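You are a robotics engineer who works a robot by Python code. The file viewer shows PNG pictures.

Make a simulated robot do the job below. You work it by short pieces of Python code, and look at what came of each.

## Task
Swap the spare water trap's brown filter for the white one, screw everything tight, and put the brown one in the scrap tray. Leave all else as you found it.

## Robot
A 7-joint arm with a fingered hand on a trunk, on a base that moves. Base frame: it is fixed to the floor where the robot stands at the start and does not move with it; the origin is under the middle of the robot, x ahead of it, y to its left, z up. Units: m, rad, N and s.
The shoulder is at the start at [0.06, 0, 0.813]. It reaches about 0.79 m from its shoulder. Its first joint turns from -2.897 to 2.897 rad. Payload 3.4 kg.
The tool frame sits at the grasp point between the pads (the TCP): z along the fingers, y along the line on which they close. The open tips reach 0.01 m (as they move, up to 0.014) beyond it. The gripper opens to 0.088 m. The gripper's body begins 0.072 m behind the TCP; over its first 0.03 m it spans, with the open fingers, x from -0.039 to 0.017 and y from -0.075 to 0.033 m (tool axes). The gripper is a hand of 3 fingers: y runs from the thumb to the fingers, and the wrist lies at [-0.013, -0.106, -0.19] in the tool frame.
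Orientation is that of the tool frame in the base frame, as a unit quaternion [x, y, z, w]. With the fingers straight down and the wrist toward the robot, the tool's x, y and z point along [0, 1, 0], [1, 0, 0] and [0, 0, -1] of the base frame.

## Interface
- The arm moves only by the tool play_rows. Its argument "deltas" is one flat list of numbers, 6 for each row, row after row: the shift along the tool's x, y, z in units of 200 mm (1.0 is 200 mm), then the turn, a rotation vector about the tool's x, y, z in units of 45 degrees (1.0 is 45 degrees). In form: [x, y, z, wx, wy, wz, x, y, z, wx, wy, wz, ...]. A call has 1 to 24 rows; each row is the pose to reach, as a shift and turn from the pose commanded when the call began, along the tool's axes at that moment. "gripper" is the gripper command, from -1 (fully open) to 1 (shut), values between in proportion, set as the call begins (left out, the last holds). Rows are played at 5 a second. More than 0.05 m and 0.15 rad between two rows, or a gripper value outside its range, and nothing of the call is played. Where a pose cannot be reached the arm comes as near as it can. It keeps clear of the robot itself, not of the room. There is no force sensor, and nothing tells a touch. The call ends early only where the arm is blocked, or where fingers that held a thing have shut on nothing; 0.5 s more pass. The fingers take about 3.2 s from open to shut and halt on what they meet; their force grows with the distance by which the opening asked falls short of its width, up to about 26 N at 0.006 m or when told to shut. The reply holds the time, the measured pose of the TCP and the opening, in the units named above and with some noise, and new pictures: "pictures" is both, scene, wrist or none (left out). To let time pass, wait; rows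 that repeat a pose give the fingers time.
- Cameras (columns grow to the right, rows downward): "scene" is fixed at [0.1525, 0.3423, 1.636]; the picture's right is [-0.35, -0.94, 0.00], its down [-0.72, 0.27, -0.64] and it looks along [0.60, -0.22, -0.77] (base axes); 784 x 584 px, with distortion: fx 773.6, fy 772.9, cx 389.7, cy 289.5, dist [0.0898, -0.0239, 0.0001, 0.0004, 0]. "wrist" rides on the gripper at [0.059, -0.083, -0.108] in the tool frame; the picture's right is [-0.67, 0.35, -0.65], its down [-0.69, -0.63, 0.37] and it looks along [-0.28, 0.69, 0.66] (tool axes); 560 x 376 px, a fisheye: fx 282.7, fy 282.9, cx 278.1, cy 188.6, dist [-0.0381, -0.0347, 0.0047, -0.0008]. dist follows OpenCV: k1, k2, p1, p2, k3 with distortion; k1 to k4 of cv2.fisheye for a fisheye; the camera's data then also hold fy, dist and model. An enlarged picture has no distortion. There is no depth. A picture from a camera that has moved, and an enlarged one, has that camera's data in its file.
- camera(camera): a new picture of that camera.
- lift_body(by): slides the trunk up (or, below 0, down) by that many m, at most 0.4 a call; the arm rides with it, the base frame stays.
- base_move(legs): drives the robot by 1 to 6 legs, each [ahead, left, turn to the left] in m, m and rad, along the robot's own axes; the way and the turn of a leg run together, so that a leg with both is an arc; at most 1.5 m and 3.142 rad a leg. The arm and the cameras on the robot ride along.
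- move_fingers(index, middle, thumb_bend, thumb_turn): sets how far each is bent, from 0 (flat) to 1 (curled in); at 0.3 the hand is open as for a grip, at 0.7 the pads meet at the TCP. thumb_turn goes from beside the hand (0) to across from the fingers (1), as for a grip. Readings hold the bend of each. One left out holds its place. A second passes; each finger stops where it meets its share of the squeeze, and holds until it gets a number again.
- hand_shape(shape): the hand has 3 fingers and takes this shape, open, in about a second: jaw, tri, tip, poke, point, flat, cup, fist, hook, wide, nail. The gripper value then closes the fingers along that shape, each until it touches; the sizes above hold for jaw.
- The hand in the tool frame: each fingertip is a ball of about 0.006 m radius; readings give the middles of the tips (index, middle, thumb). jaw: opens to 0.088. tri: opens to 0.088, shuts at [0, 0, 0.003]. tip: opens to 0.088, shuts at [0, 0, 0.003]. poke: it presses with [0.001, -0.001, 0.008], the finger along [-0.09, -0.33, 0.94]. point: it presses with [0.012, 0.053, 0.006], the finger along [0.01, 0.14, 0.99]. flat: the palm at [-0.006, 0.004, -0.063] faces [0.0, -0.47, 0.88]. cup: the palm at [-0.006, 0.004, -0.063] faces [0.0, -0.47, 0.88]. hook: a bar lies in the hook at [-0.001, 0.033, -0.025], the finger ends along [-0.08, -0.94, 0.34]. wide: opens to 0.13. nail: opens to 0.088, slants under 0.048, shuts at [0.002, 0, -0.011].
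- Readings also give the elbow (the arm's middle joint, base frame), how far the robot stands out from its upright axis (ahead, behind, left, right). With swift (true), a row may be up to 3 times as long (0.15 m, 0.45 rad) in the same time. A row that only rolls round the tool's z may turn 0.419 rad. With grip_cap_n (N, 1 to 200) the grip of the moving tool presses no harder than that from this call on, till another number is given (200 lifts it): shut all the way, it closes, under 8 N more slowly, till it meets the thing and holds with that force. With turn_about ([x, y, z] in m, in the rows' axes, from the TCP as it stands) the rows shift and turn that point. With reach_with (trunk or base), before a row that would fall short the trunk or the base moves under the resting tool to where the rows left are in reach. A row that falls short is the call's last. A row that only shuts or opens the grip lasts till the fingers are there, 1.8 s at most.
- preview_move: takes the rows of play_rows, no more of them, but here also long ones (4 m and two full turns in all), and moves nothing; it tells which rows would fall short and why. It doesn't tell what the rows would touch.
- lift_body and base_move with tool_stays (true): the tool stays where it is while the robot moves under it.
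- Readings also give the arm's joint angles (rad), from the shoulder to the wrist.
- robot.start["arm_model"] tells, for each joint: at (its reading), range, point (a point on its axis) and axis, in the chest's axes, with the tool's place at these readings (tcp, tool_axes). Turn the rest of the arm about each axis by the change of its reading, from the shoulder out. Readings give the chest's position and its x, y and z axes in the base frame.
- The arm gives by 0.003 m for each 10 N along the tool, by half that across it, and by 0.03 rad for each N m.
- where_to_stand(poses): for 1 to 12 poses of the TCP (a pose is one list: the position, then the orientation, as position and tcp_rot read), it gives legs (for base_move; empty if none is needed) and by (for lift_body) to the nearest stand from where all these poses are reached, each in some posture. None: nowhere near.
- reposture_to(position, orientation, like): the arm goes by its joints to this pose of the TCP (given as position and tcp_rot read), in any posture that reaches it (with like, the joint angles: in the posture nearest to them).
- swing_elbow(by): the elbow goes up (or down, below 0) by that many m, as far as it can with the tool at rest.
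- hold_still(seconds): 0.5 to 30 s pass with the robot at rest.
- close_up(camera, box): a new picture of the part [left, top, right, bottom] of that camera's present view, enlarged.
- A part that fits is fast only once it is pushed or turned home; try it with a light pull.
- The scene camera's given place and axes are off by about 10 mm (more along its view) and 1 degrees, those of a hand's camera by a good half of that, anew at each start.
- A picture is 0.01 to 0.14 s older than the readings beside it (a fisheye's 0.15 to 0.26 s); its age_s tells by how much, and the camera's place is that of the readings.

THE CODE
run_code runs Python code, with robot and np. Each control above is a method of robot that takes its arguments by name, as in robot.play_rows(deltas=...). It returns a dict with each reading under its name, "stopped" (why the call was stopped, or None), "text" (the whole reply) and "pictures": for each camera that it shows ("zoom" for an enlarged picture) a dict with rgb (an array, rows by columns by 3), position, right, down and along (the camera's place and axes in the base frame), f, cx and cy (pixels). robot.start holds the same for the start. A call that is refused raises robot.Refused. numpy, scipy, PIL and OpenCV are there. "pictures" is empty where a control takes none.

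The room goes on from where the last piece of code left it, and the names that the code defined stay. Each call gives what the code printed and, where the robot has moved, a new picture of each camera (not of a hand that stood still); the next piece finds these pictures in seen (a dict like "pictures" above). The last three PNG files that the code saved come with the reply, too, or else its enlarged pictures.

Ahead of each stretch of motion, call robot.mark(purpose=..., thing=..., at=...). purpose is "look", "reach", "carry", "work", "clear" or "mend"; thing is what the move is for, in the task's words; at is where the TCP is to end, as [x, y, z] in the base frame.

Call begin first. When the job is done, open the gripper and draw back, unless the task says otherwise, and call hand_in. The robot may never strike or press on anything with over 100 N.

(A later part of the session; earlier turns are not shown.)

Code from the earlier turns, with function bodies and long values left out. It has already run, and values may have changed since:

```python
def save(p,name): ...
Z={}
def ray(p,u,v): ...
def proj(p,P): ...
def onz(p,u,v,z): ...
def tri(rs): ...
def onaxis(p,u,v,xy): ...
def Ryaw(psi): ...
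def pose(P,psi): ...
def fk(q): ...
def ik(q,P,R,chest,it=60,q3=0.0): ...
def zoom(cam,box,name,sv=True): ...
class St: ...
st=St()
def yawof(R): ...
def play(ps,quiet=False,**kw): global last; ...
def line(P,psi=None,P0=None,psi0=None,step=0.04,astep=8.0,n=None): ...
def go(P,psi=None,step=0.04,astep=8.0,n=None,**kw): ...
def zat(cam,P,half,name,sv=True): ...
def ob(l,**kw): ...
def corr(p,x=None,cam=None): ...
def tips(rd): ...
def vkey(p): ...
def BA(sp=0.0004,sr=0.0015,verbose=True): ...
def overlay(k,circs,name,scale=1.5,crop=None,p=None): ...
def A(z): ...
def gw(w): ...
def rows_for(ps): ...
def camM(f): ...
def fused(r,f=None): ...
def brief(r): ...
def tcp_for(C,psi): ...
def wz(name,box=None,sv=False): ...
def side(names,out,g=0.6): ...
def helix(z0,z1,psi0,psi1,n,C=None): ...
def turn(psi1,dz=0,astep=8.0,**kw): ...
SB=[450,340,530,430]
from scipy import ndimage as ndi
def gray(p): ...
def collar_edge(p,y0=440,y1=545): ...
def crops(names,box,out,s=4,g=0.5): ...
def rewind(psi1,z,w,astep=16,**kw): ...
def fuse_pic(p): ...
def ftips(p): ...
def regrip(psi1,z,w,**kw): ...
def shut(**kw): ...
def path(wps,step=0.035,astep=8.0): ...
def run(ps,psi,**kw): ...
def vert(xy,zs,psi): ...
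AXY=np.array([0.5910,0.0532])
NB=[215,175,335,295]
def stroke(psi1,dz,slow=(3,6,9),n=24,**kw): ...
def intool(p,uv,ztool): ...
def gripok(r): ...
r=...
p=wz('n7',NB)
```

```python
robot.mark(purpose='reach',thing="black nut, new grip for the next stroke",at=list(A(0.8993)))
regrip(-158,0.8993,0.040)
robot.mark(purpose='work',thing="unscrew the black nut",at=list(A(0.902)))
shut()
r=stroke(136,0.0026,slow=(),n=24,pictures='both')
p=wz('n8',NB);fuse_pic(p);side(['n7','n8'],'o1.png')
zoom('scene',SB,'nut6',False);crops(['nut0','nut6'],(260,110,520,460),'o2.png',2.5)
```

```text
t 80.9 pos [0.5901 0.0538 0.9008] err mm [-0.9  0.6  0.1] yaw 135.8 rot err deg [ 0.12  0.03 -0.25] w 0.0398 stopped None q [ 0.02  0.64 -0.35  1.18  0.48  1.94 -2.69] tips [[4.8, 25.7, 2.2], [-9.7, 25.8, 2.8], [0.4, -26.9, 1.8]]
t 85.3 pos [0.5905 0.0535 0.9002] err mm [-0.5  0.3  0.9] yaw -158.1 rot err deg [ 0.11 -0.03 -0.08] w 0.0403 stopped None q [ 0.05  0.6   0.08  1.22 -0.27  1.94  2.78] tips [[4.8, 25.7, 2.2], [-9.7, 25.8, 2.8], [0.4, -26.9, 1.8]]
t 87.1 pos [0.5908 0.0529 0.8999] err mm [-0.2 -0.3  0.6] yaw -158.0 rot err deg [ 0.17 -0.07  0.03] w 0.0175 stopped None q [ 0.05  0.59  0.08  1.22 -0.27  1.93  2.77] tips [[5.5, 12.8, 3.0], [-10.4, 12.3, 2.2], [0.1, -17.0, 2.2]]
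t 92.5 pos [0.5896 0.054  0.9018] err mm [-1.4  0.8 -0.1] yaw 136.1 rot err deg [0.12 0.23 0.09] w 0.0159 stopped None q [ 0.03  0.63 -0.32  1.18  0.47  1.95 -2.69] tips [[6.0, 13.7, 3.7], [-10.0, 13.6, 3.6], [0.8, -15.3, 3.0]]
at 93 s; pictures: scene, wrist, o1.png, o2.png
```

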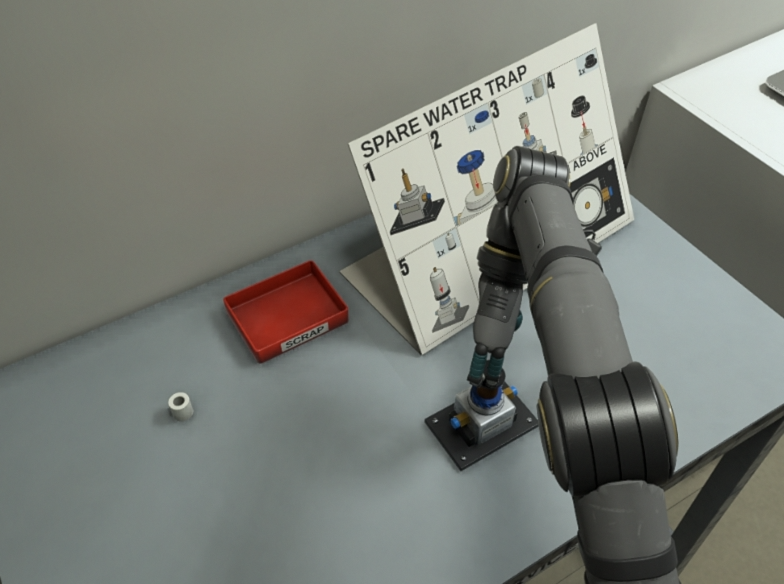

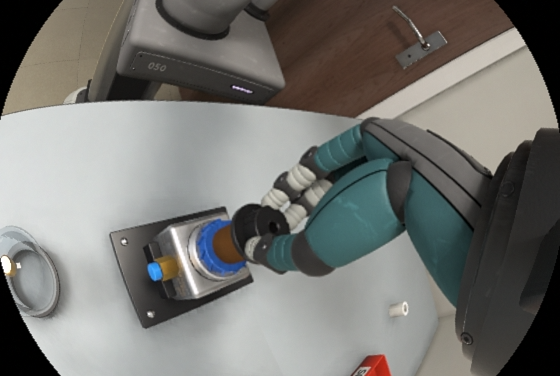

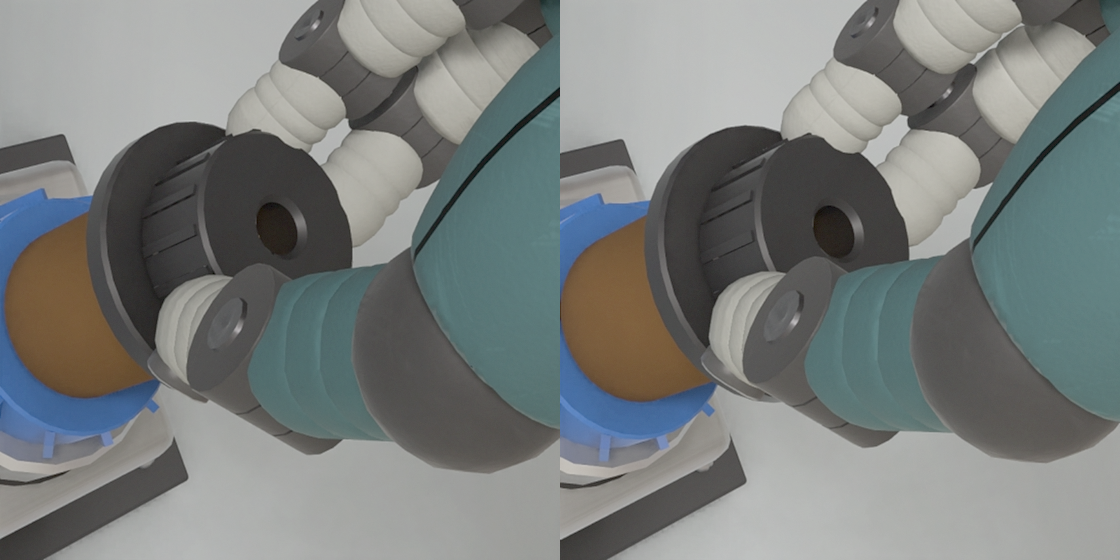

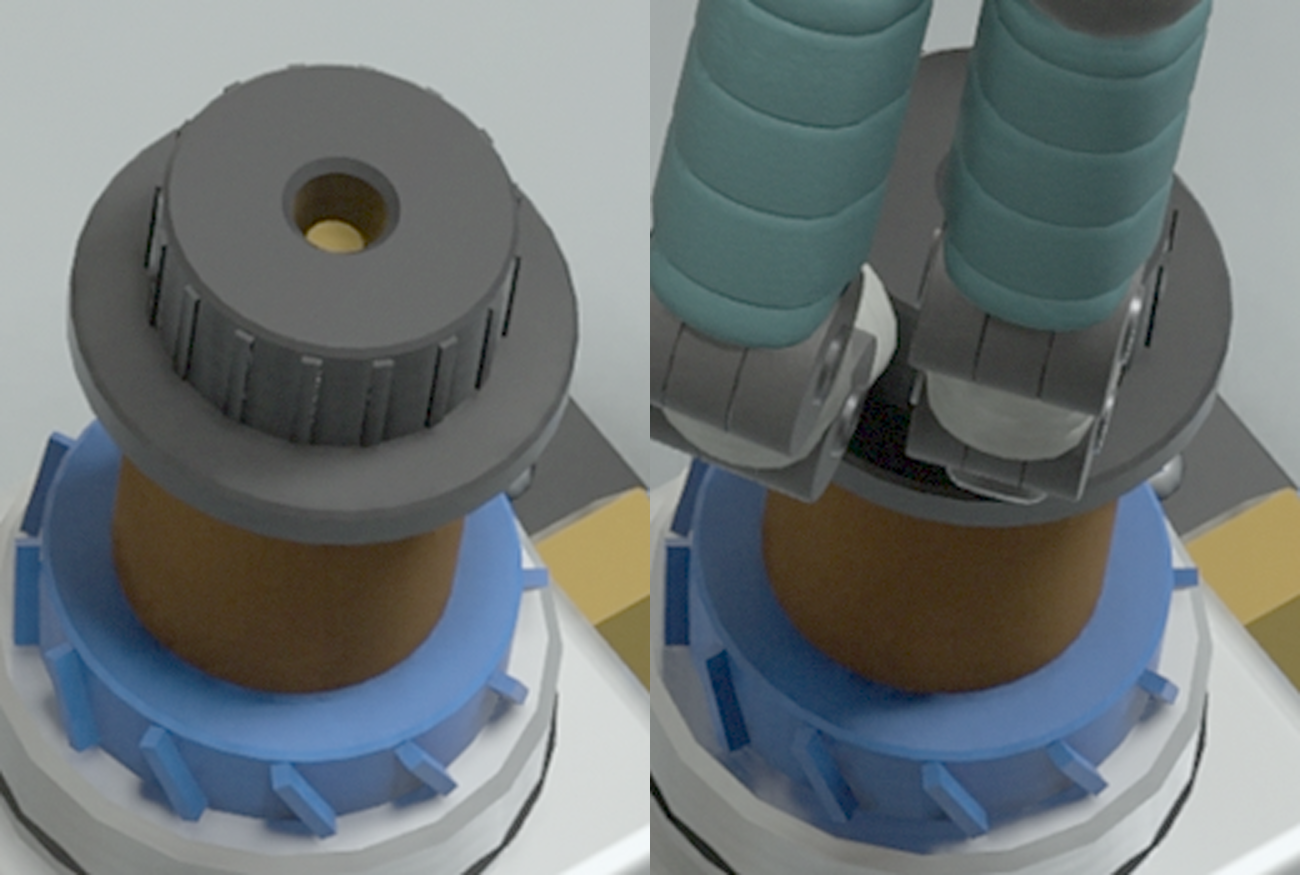

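```python
st.P=st.P+np.array([-0.0005,0.0003,0.0004])
def nut_rise(p,ref='nut0'):
    out=[]
    for q in (Z[ref],p):
        im=np.asarray(q['rgb']).astype(float);c=(im[:,:,0]-im[:,:,2])[270:350,372:392].mean(1)
        d=ndi.gaussian_filter1d(c,1.2,order=1);i=np.argmax(d);w=np.clip(d[i-3:i+4],0,None)
        out.append(270+(np.arange(i-3,i+4)*w).sum()/w.sum())
    return (out[0]-out[1])/3.0
print([round(nut_rise(Z[k]),2) for k in('nut4','nut5','nut6')])
robot.mark(purpose='reach',thing="black nut, new grip for the next stroke",at=list(A(0.900)))
regrip(-158,0.900,0.040)
robot.mark(purpose='work',thing="unscrew the black nut",at=list(A(0.9025)))
shut()
r=stroke(136,0.0024,slow=(),n=24,pictures='both')
p=wz('n9',NB);fuse_pic(p);side(['n8','n9'],'o1.png')
zoom('scene',SB,'nut7',False);crops(['nut0','nut7'],(260,110,520,460),'o2.png',2.5);print(nut_rise(Z['nut7']))
```

```text
[np.float64(0.63), np.float64(1.48), np.float64(2.41)]
t 93.9 pos [0.5904 0.0532 0.9033] err mm [-0.1 -0.3  1. ] yaw 135.9 rot err deg [-0.02  0.15 -0.15] w 0.0391 stopped None q [ 0.03  0.64 -0.32  1.18  0.47  1.95 -2.68] tips [[5.4, 26.2, 3.8], [-9.2, 26.3, 4.5], [-0.3, -27.1, 3.2]]
t 98.3 pos [0.5906 0.0528 0.8997] err mm [-0.4 -0.4 -0.3] yaw -158.0 rot err deg [0.02 0.36 0.05] w 0.0391 stopped None q [ 0.06  0.6   0.09  1.21 -0.28  1.94  2.78] tips [[5.4, 26.2, 3.8], [-9.2, 26.3, 4.5], [-0.3, -27.1, 3.2]]
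t 99.9 pos [0.5906 0.0526 0.8996] err mm [-0.4 -0.6 -0.4] yaw -157.9 rot err deg [0.1  0.43 0.11] w 0.0176 stopped None q [ 0.06  0.6   0.09  1.21 -0.28  1.94  2.77] tips [[5.3, 14.2, 3.5], [-10.3, 14.0, 3.3], [1.1, -16.9, 2.7]]
t 105.3 pos [0.5901 0.053  0.9015] err mm [-0.9 -0.2 -0.9] yaw 136.0 rot err deg [0.03 0.02 0.  ] w 0.0171 stopped None q [ 0.04  0.63 -0.31  1.18  0.46  1.94 -2.68] tips [[5.8, 13.8, 4.4], [-10.3, 14.0, 3.3], [0.1, -16.9, 1.8]]
3.3235014647724674
at 105 s; pictures: scene, wrist, o1.png, o2.png
```

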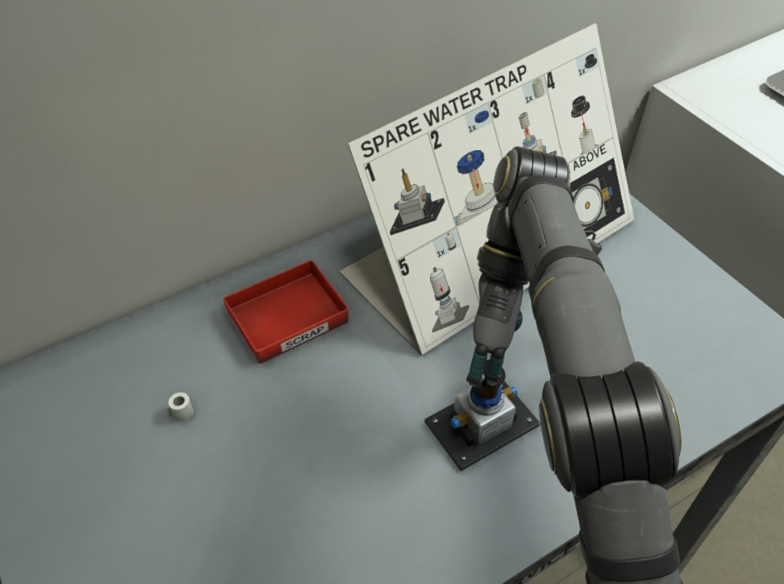

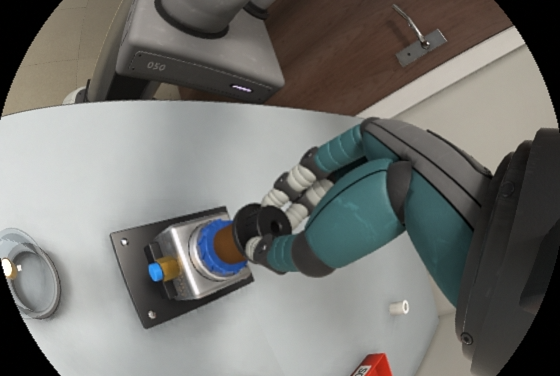

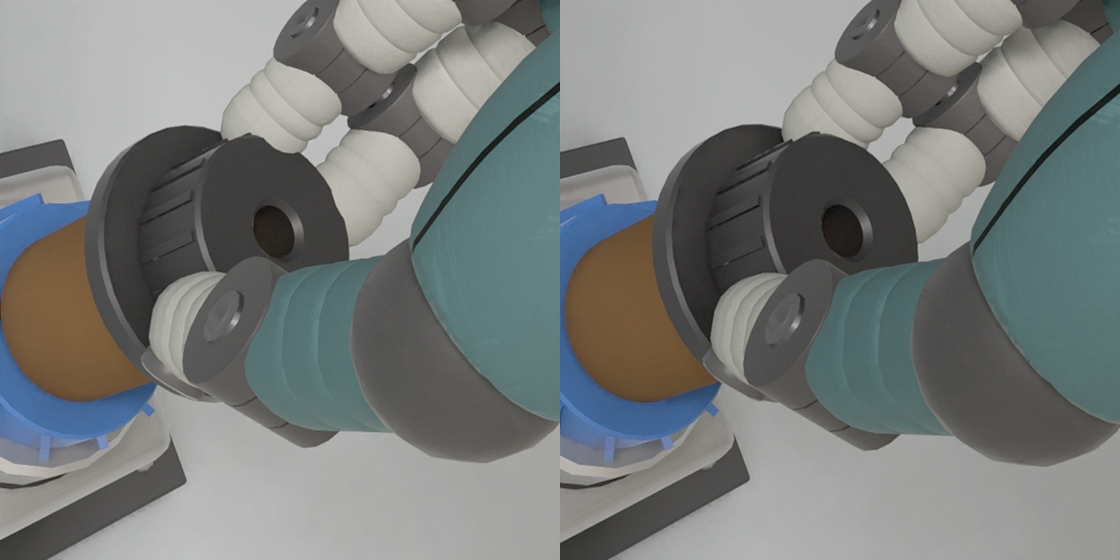

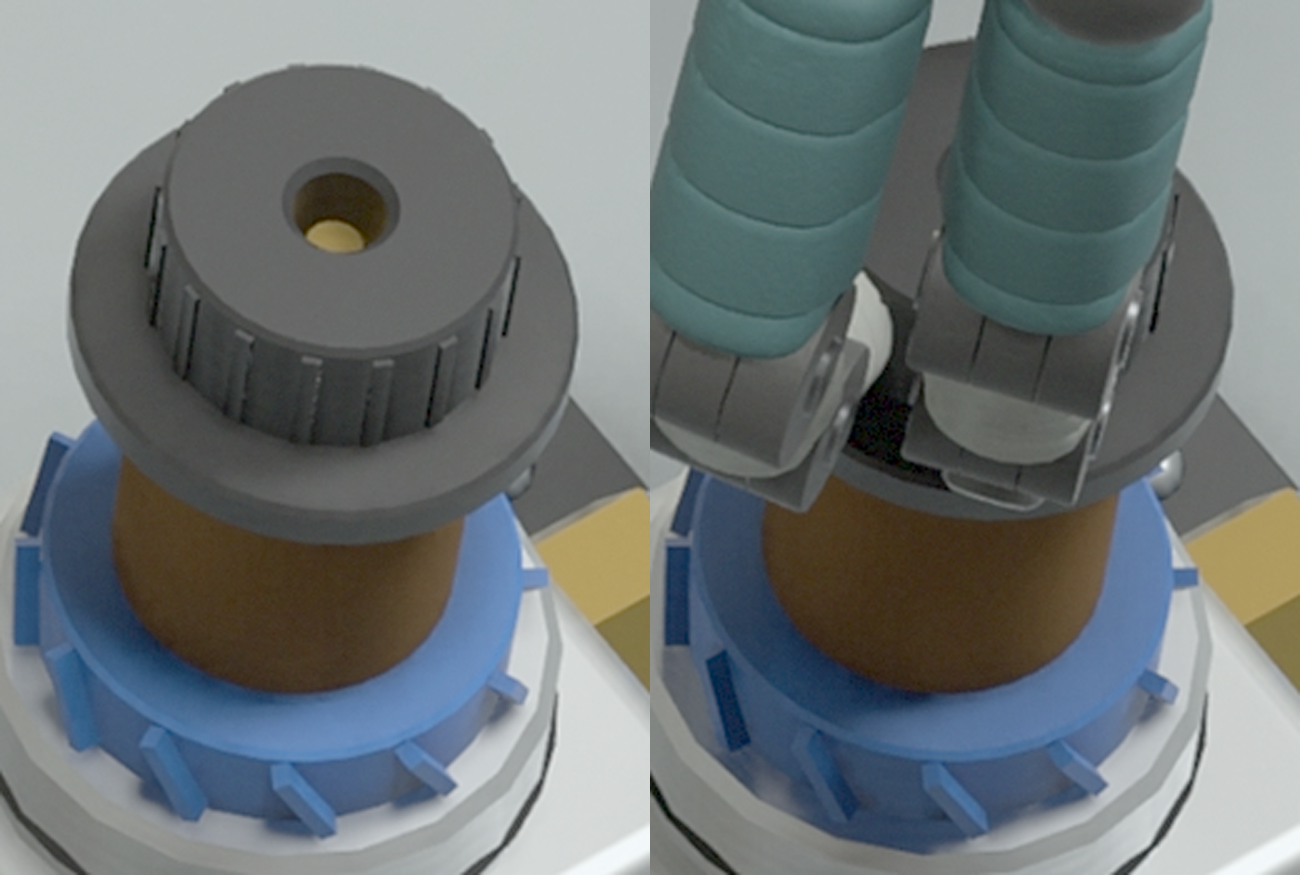

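```python
rise=3.25
for k in range(3):
    zg=0.8978+rise/1000
    robot.mark(purpose='reach',thing="black nut, new grip for the next stroke",at=list(A(zg)))
    regrip(-158,zg,0.040)
    robot.mark(purpose='work',thing="unscrew the black nut",at=list(A(zg+0.0026)))
    r=shut()
    if not gripok(r): print('grip?');break
    r=stroke(136,0.0026,slow=(),n=24,pictures='both')
    p=wz('n10',NB);fuse_pic(p);zoom('scene',SB,'nut8',False)
    nr=nut_rise(Z['nut8']);print('rise',nr)
    d=nr-rise;rise=nr
    if not gripok(r) or not 0.55<d<1.15: break
side(['n9','n10'],'o1.png');crops(['nut0','nut8'],(260,110,520,460),'o2.png',2.5)
```

```text
t 106.7 pos [0.5914 0.0541 0.9024] err mm [0.4 0.9 0. ] yaw 136.0 rot err deg [-0.    0.05 -0.03] w 0.0392 stopped None q [ 0.04  0.63 -0.31  1.18  0.46  1.94 -2.68] tips [[4.5, 25.5, 4.2], [-8.8, 26.0, 4.1], [0.0, -27.1, 4.0]]
t 111.1 pos [0.591  0.0534 0.9009] err mm [ 0.   0.2 -0.1] yaw -158.2 rot err deg [ 0.13  0.33 -0.19] w 0.0392 stopped None q [ 0.05  0.6   0.08  1.21 -0.27  1.95  2.77] tips [[4.5, 25.5, 4.2], [-8.8, 26.0, 4.1], [0.0, -27.1, 4.0]]
t 112.8 pos [0.5912 0.0528 0.9002] err mm [ 0.2 -0.4 -0.8] yaw -158.1 rot err deg [ 0.06  0.37 -0.1 ] w 0.0181 stopped None q [ 0.05  0.6   0.08  1.21 -0.27  1.95  2.77] tips [[5.0, 13.9, 3.1], [-9.5, 12.9, 2.4], [-0.7, -18.2, 2.2]]
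t 118.4 pos [0.5906 0.0542 0.9019] err mm [-0.4  1.  -1.7] yaw 136.1 rot err deg [0.12 0.19 0.06] w 0.0172 stopped None q [ 0.04  0.64 -0.32  1.18  0.47  1.95 -2.69] tips [[4.3, 14.2, 3.6], [-10.1, 13.4, 3.0], [1.2, -17.0, 0.9]]
rise 4.180497318328132
t 119.8 pos [0.5921 0.0535 0.903 ] err mm [ 1.1  0.3 -0.7] yaw 135.8 rot err deg [ 0.13  0.29 -0.15] w 0.0393 stopped None q [ 0.04  0.64 -0.32  1.17  0.47  1.96 -2.68] tips [[4.9, 25.9, 2.8], [-9.7, 25.6, 3.9], [-0.2, -27.6, 1.9]]
t 124.2 pos [0.5917 0.0539 0.9016] err mm [ 0.7  0.7 -0.4] yaw -157.9 rot err deg [0.13 0.06 0.05] w 0.0392 stopped None q [ 0.04  0.6   0.06  1.21 -0.26  1.94  2.76] tips [[4.9, 25.9, 2.8], [-9.7, 25.6, 3.9], [-0.2, -27.6, 1.9]]
t 125.7 pos [0.5913 0.0537 0.9014] err mm [ 0.3  0.5 -0.6] yaw -157.8 rot err deg [0.17 0.09 0.17] w 0.0179 stopped None q [ 0.04  0.6   0.06  1.21 -0.26  1.94  2.76] tips [[5.0, 13.1, 2.5], [-9.6, 12.9, 2.7], [0.4, -17.3, 2.3]]
t 131.0 pos [0.591  0.0542 0.9036] err mm [ 0.  1. -1.] yaw 135.8 rot err deg [ 0.02  0.29 -0.16] w 0.0175 stopped None q [ 0.03  0.64 -0.33  1.17  0.47  1.96 -2.68] tips [[6.4, 12.3, 3.4], [-9.6, 12.9, 2.7], [0.4, -17.3, 2.3]]
rise 8.293141675190043
at 131 s; pictures: scene, wrist, o1.png, o2.png
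```

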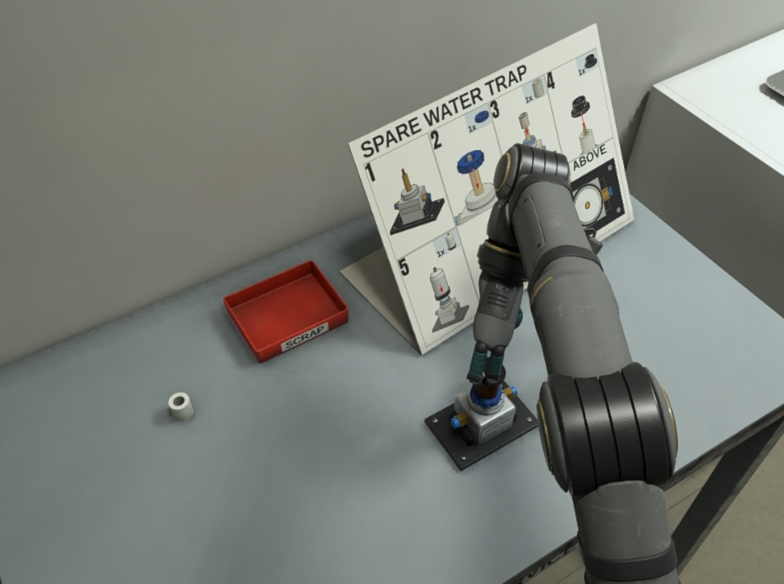

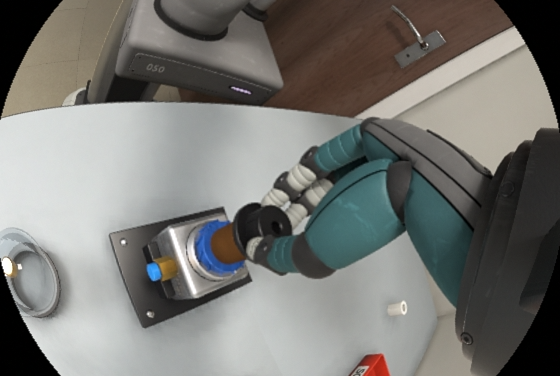

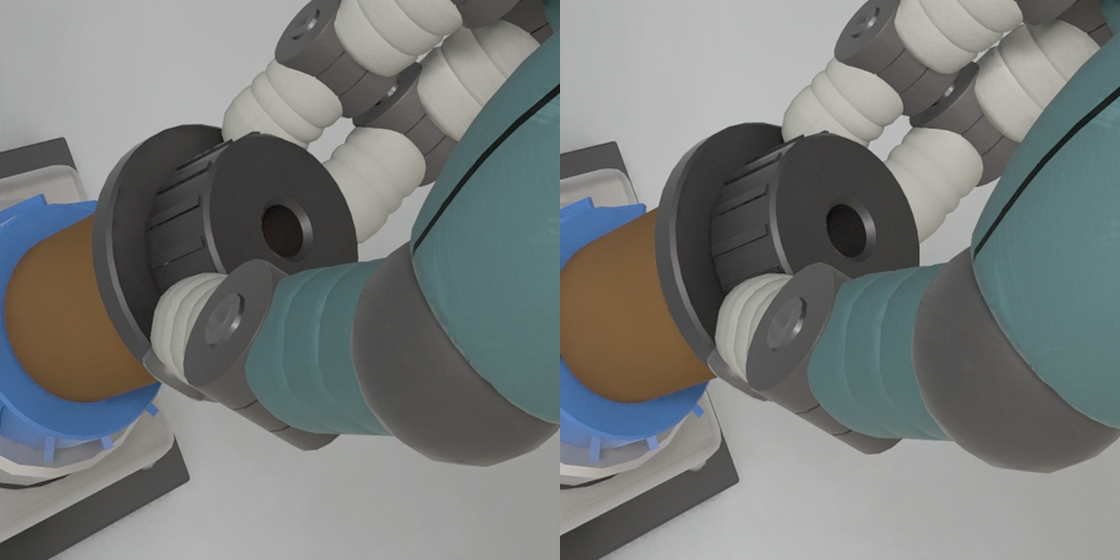

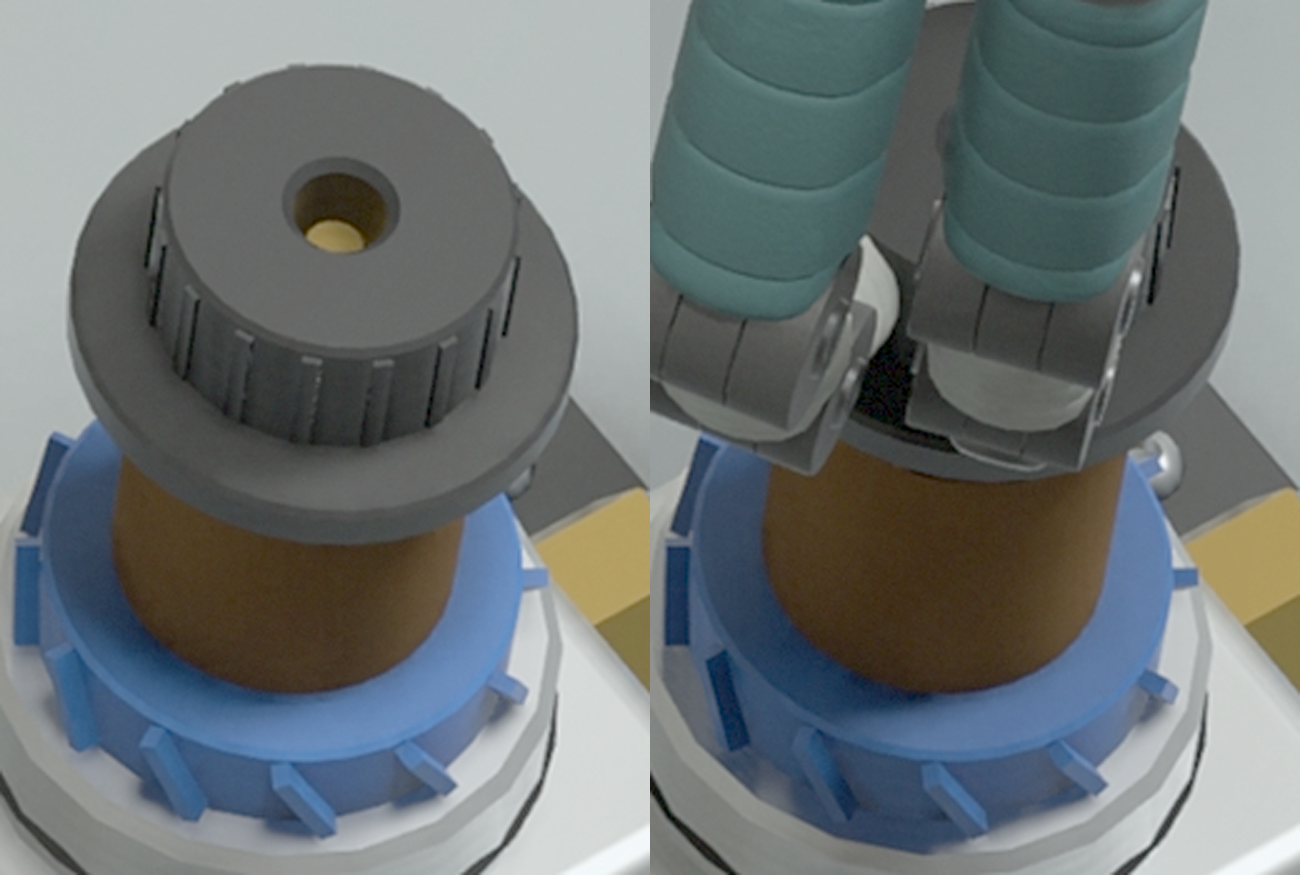

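```python
NXY=np.array([0.63,0.21])
robot.mark(purpose='carry',thing="black nut, set aside on the table",at=[0.63,0.21,0.795])
ps=[(A(0.909),Ryaw(136)),(A(0.916),Ryaw(133))]+line(A(0.935),101,P0=A(0.916),psi0=133,n=4)
r=run(ps,101,pictures='both')
p=wz('n11',NB);fuse_pic(p);side(['n10','n11'],'o1.png');zoom('scene',SB,'stud0')
```

```text
t 132.6 pos [0.5912 0.0528 0.9347] err mm [ 0.2 -0.4 -0.3] yaw 101.0 rot err deg [ 0.18  0.13 -0.02] w 0.0175 stopped None q [ 0.05  0.45 -0.4   1.36  0.69  1.77 -2.22] tips [[6.4, 12.3, 3.4], [-9.6, 12.9, 2.7], [1.2, -17.4, 2.4]]
at 133 s; pictures: scene, wrist, o1.png, stud0.png
```

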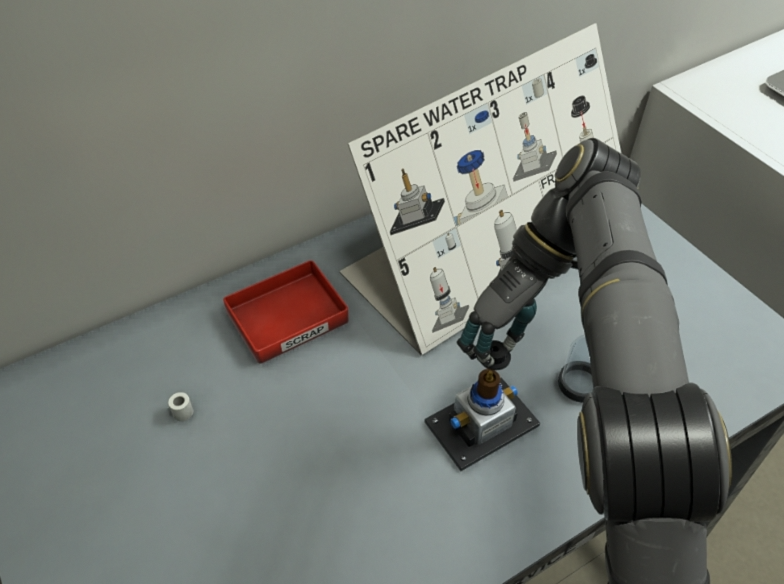

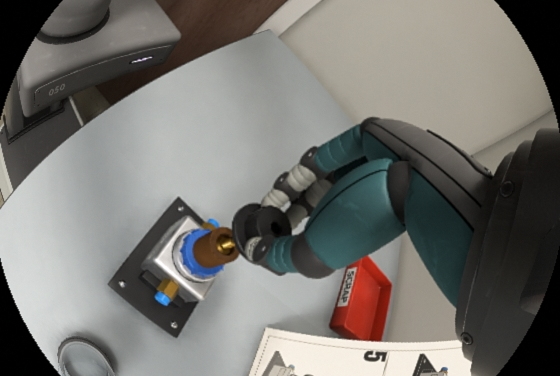

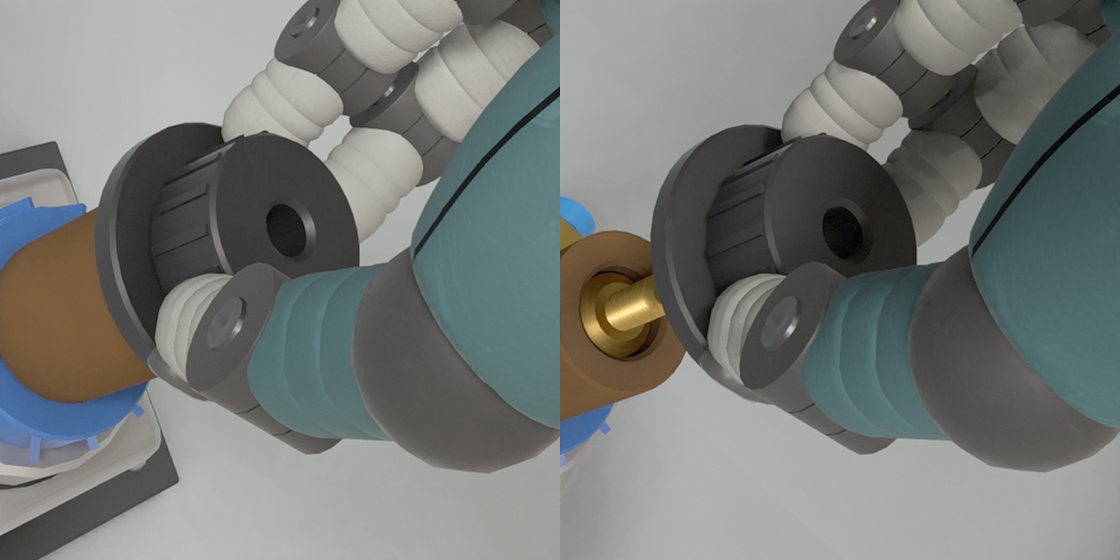

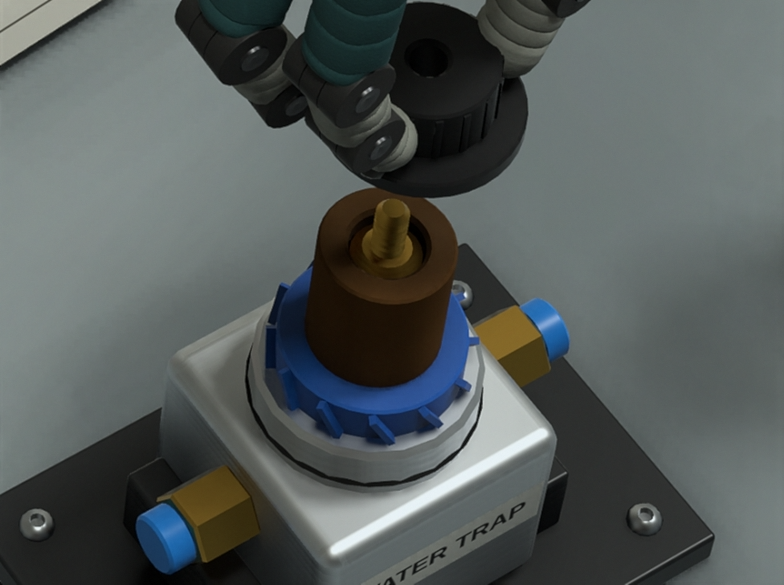

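```python
ps=path([([0.61,0.135,0.925],68),([0.628,0.203,0.87],45),([0.63,0.21,0.815],40)],step=0.03)+vert(NXY,[0.804,0.798,0.795],40)
print(len(ps),robot.preview_move(deltas=rows_for(ps))['text'])
r=run(ps,40,pictures='both')
p=wz('n12',NB);fuse_pic(p);side(['n11','n12'],'o1.png');zat('scene',np.r_[NXY,0.79],45,'sc9')
```

```text
13 every row is in reach
fingertips at the last pose, as now bent (base frame): [[0.636, 0.223, 0.792], [0.646, 0.211, 0.792], [0.616, 0.2, 0.793]]
t 135.7 pos [0.6294 0.2086 0.7945] err mm [-0.6 -1.4 -0.5] yaw 40.0 rot err deg [-0.17  0.01 -0.01] w 0.0177 stopped None q [-0.33  0.3  -0.28  2.04  1.07  0.49 -1.5 ] tips [[6.4, 12.3, 3.4], [-9.6, 12.9, 2.7], [-0.1, -17.0, 1.9]]
at 136 s; pictures: scene, wrist, o1.png, sc9.png
```

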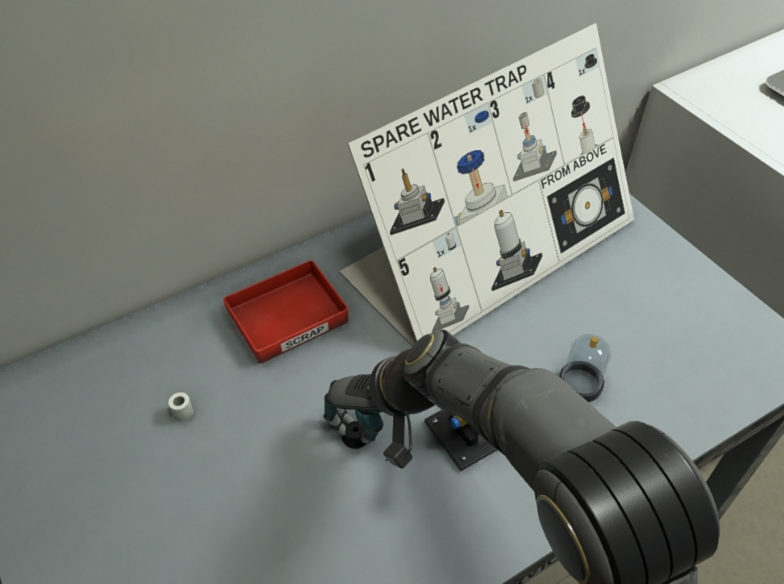

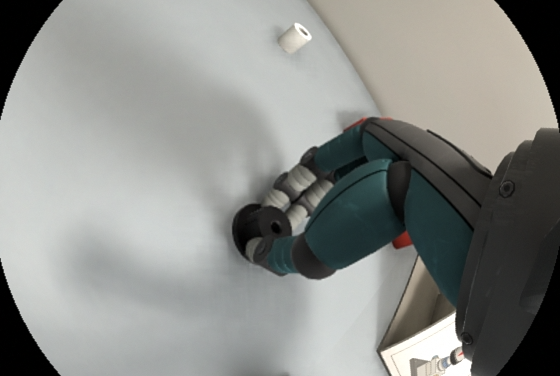

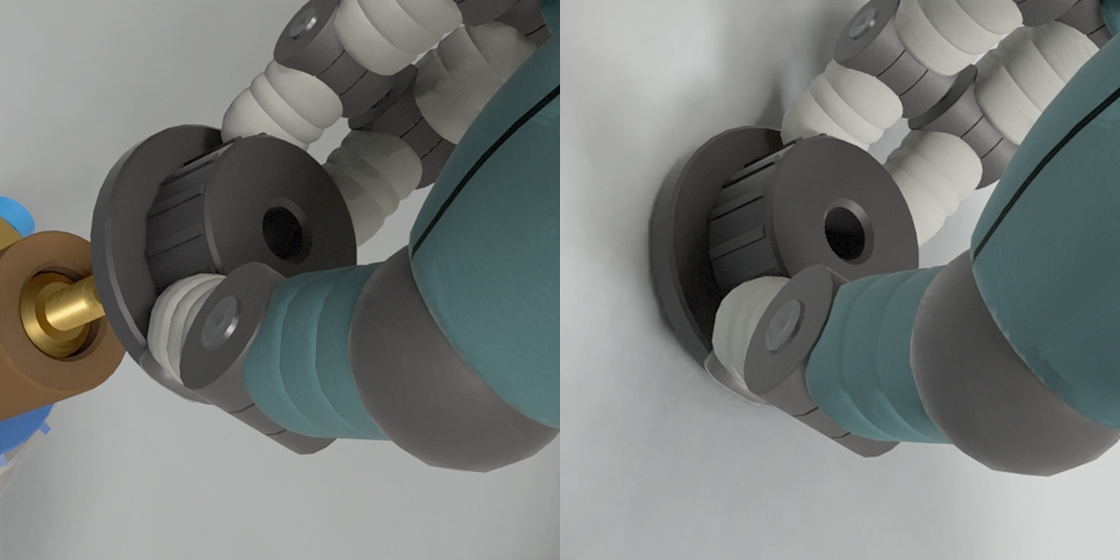

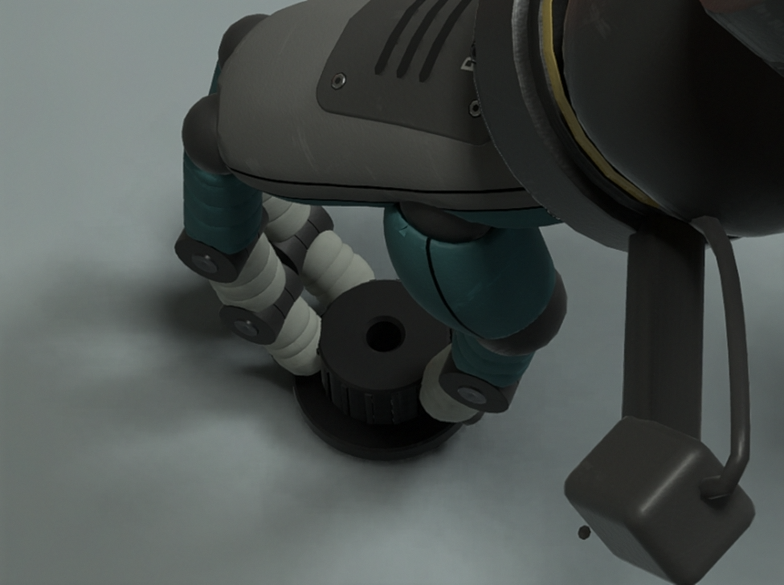

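```python
p=wz('w10wf',[265,8,325,68],True);fuse_pic(p)
robot.mark(purpose='clear',thing="black nut",at=[0.63,0.21,0.83])
r=play([(st.P.copy(),st.R.copy())],gripper=gw(0.042),pictures='wrist')
p=wz('nut_down',NB);fuse_pic(p);NUT_REL=(st.P.copy(),fused(r)[0])
robot.mark(purpose='reach',thing="brown filter",at=list(A(0.877)))
ps=path([([0.63,0.21,0.825],40),([0.622,0.18,0.90],42),([0.60,0.09,0.93],45),(A(0.918),45)],step=0.035)+vert(AXY,[0.90,0.886,0.877],45)
r=run(ps,45,pictures='both')
p=wz('b0',NB);fuse_pic(p);side(['nut_down','b0'],'o1.png');zoom('scene',SB,'sb0')
```

```text
t 137.1 pos [0.6293 0.209  0.7946] err mm [-0.7 -1.  -0.4] yaw 40.0 rot err deg [-0.18  0.    0.04] w 0.0403 stopped None q [-0.34  0.3  -0.28  2.04  1.07  0.49 -1.5 ] tips [[5.2, 26.6, 4.2], [-9.5, 27.1, 4.4], [-0.3, -27.9, 2.1]]
t 139.9 pos [0.5911 0.052  0.8752] err mm [ 0.1 -1.2 -1.8] yaw 44.9 rot err deg [ 0.07 -0.14 -0.05] w 0.0403 stopped None q [-0.12  0.13 -0.54  1.97  0.84  0.97 -1.66] tips [[5.2, 26.6, 4.2], [-9.5, 27.1, 4.4], [-0.3, -27.9, 2.1]]
at 140 s; pictures: scene, wrist, w10wf.png, o1.png, sb0.png
```

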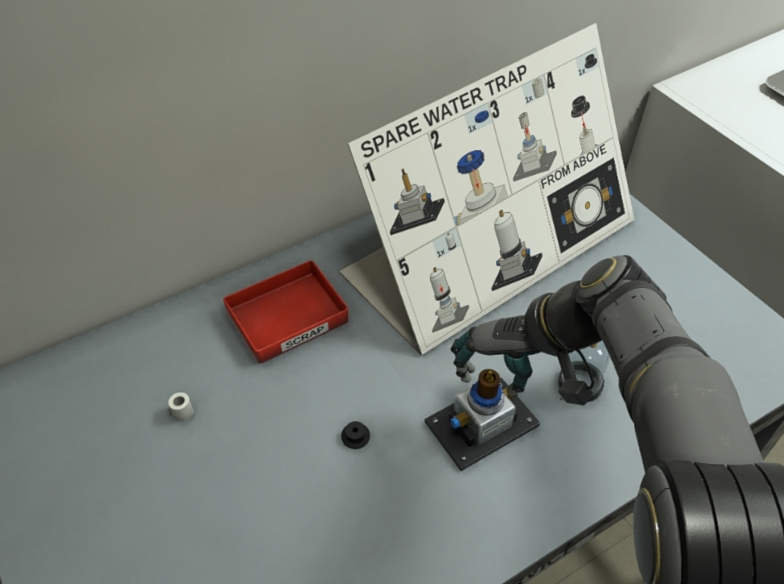

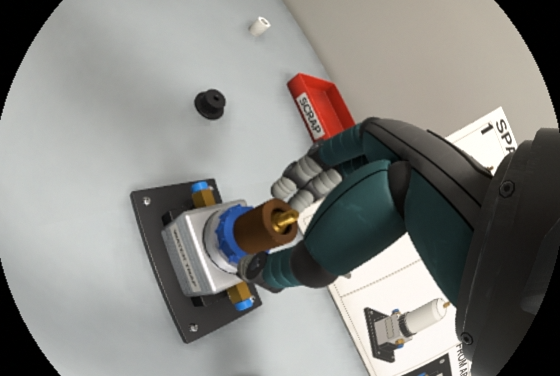

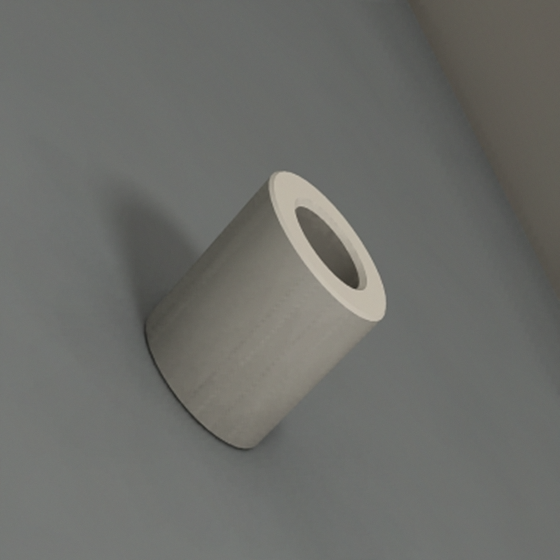

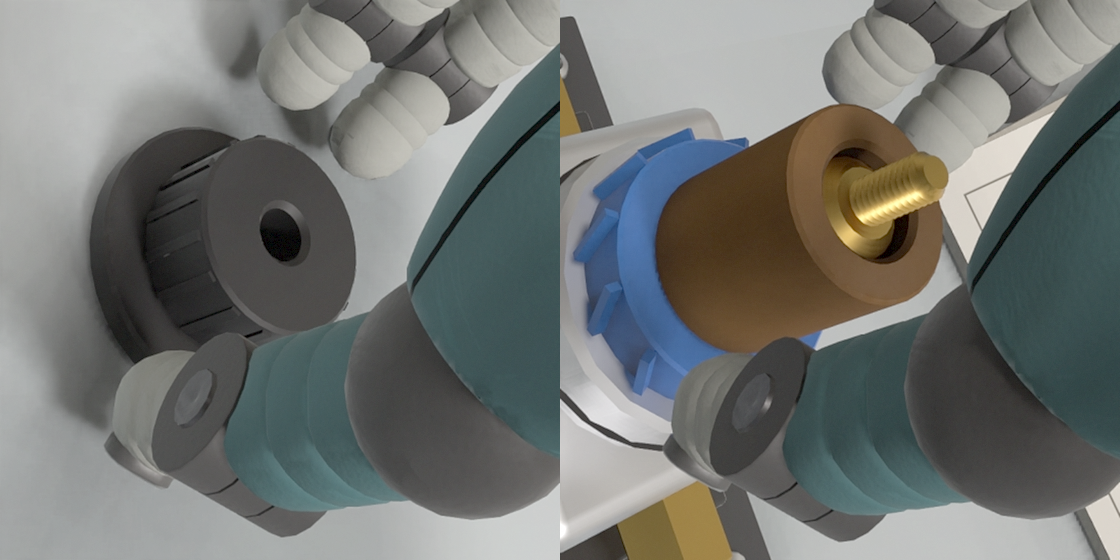

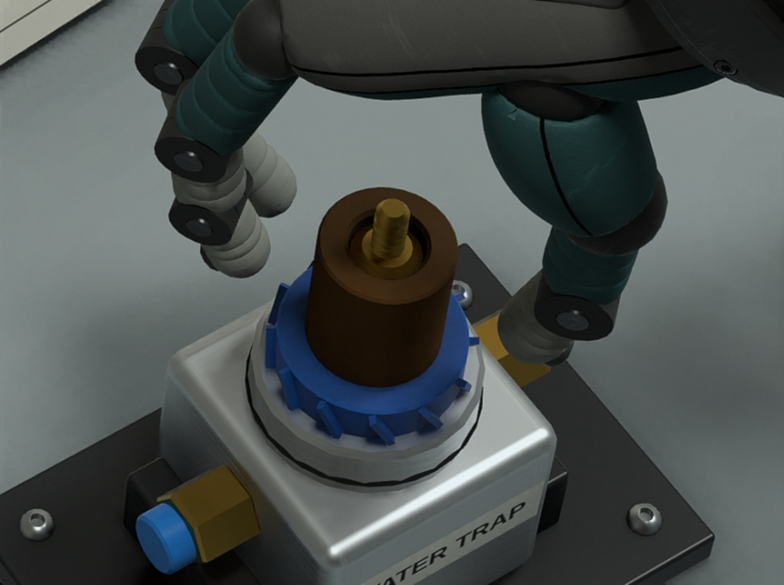

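```python
p=wz('w11nut',[180,74,240,134]);fuse_pic(p);p=wz('w11wf',[232,0,288,56]);fuse_pic(p);zat('scene',np.r_[NXY,0.79],45,'snut',False)
print('filter top in tool',intool(Z['b0'],(305,204),Z['b0']['tP'][2]-0.8845))
st.P=st.P+np.array([0,-0.0007,-0.0008])
r=play([(A(0.8765),Ryaw(45))]*2,gripper=1,grip_cap_n=8,pictures='wrist')
r=shut() if r['width']>0.0205 else r
p=wz('b1',NB);fuse_pic(p);zoom('scene',SB,'sb1',False)
if gripok(r):
    robot.mark(purpose='carry',thing="brown filter to the scrap tray",at=[0.83,0.24,0.806])
    r=run(vert(AXY,[0.882,0.891,0.902,0.914,0.93],45),45,pictures='both')
p=wz('b2',NB);fuse_pic(p);side(['b1','b2'],'o1.png');zoom('scene',SB,'sb2',False);side(['sb1','sb2'],'o2.png');side(['w11nut','w11wf','snut'],'o3.png')
```

```text
filter top in tool [ 0.0023 -0.0016 -0.0093]
t 141.9 pos [0.5923 0.0538 0.8759] err mm [ 1.3  0.6 -0.6] yaw 45.0 rot err deg [ 0.12 -0.12 -0.05] w 0.0167 stopped None q [-0.12  0.13 -0.54  1.97  0.84  0.97 -1.65] tips [[5.4, 14.0, 3.5], [-9.6, 12.6, 3.5], [0.0, -16.9, 2.9]]
t 143.5 pos [0.5916 0.0547 0.9293] err mm [ 0.6  1.5 -0.7] yaw 45.0 rot err deg [-0.   -0.13  0.03] w 0.0164 stopped None q [-0.13  0.06 -0.53  1.87  0.72  1.07 -1.49] tips [[5.4, 14.0, 3.5], [-9.7, 12.3, 3.0], [0.1, -17.6, 2.2]]
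at 144 s; pictures: scene, wrist, o1.png, o2.png, o3.png
```

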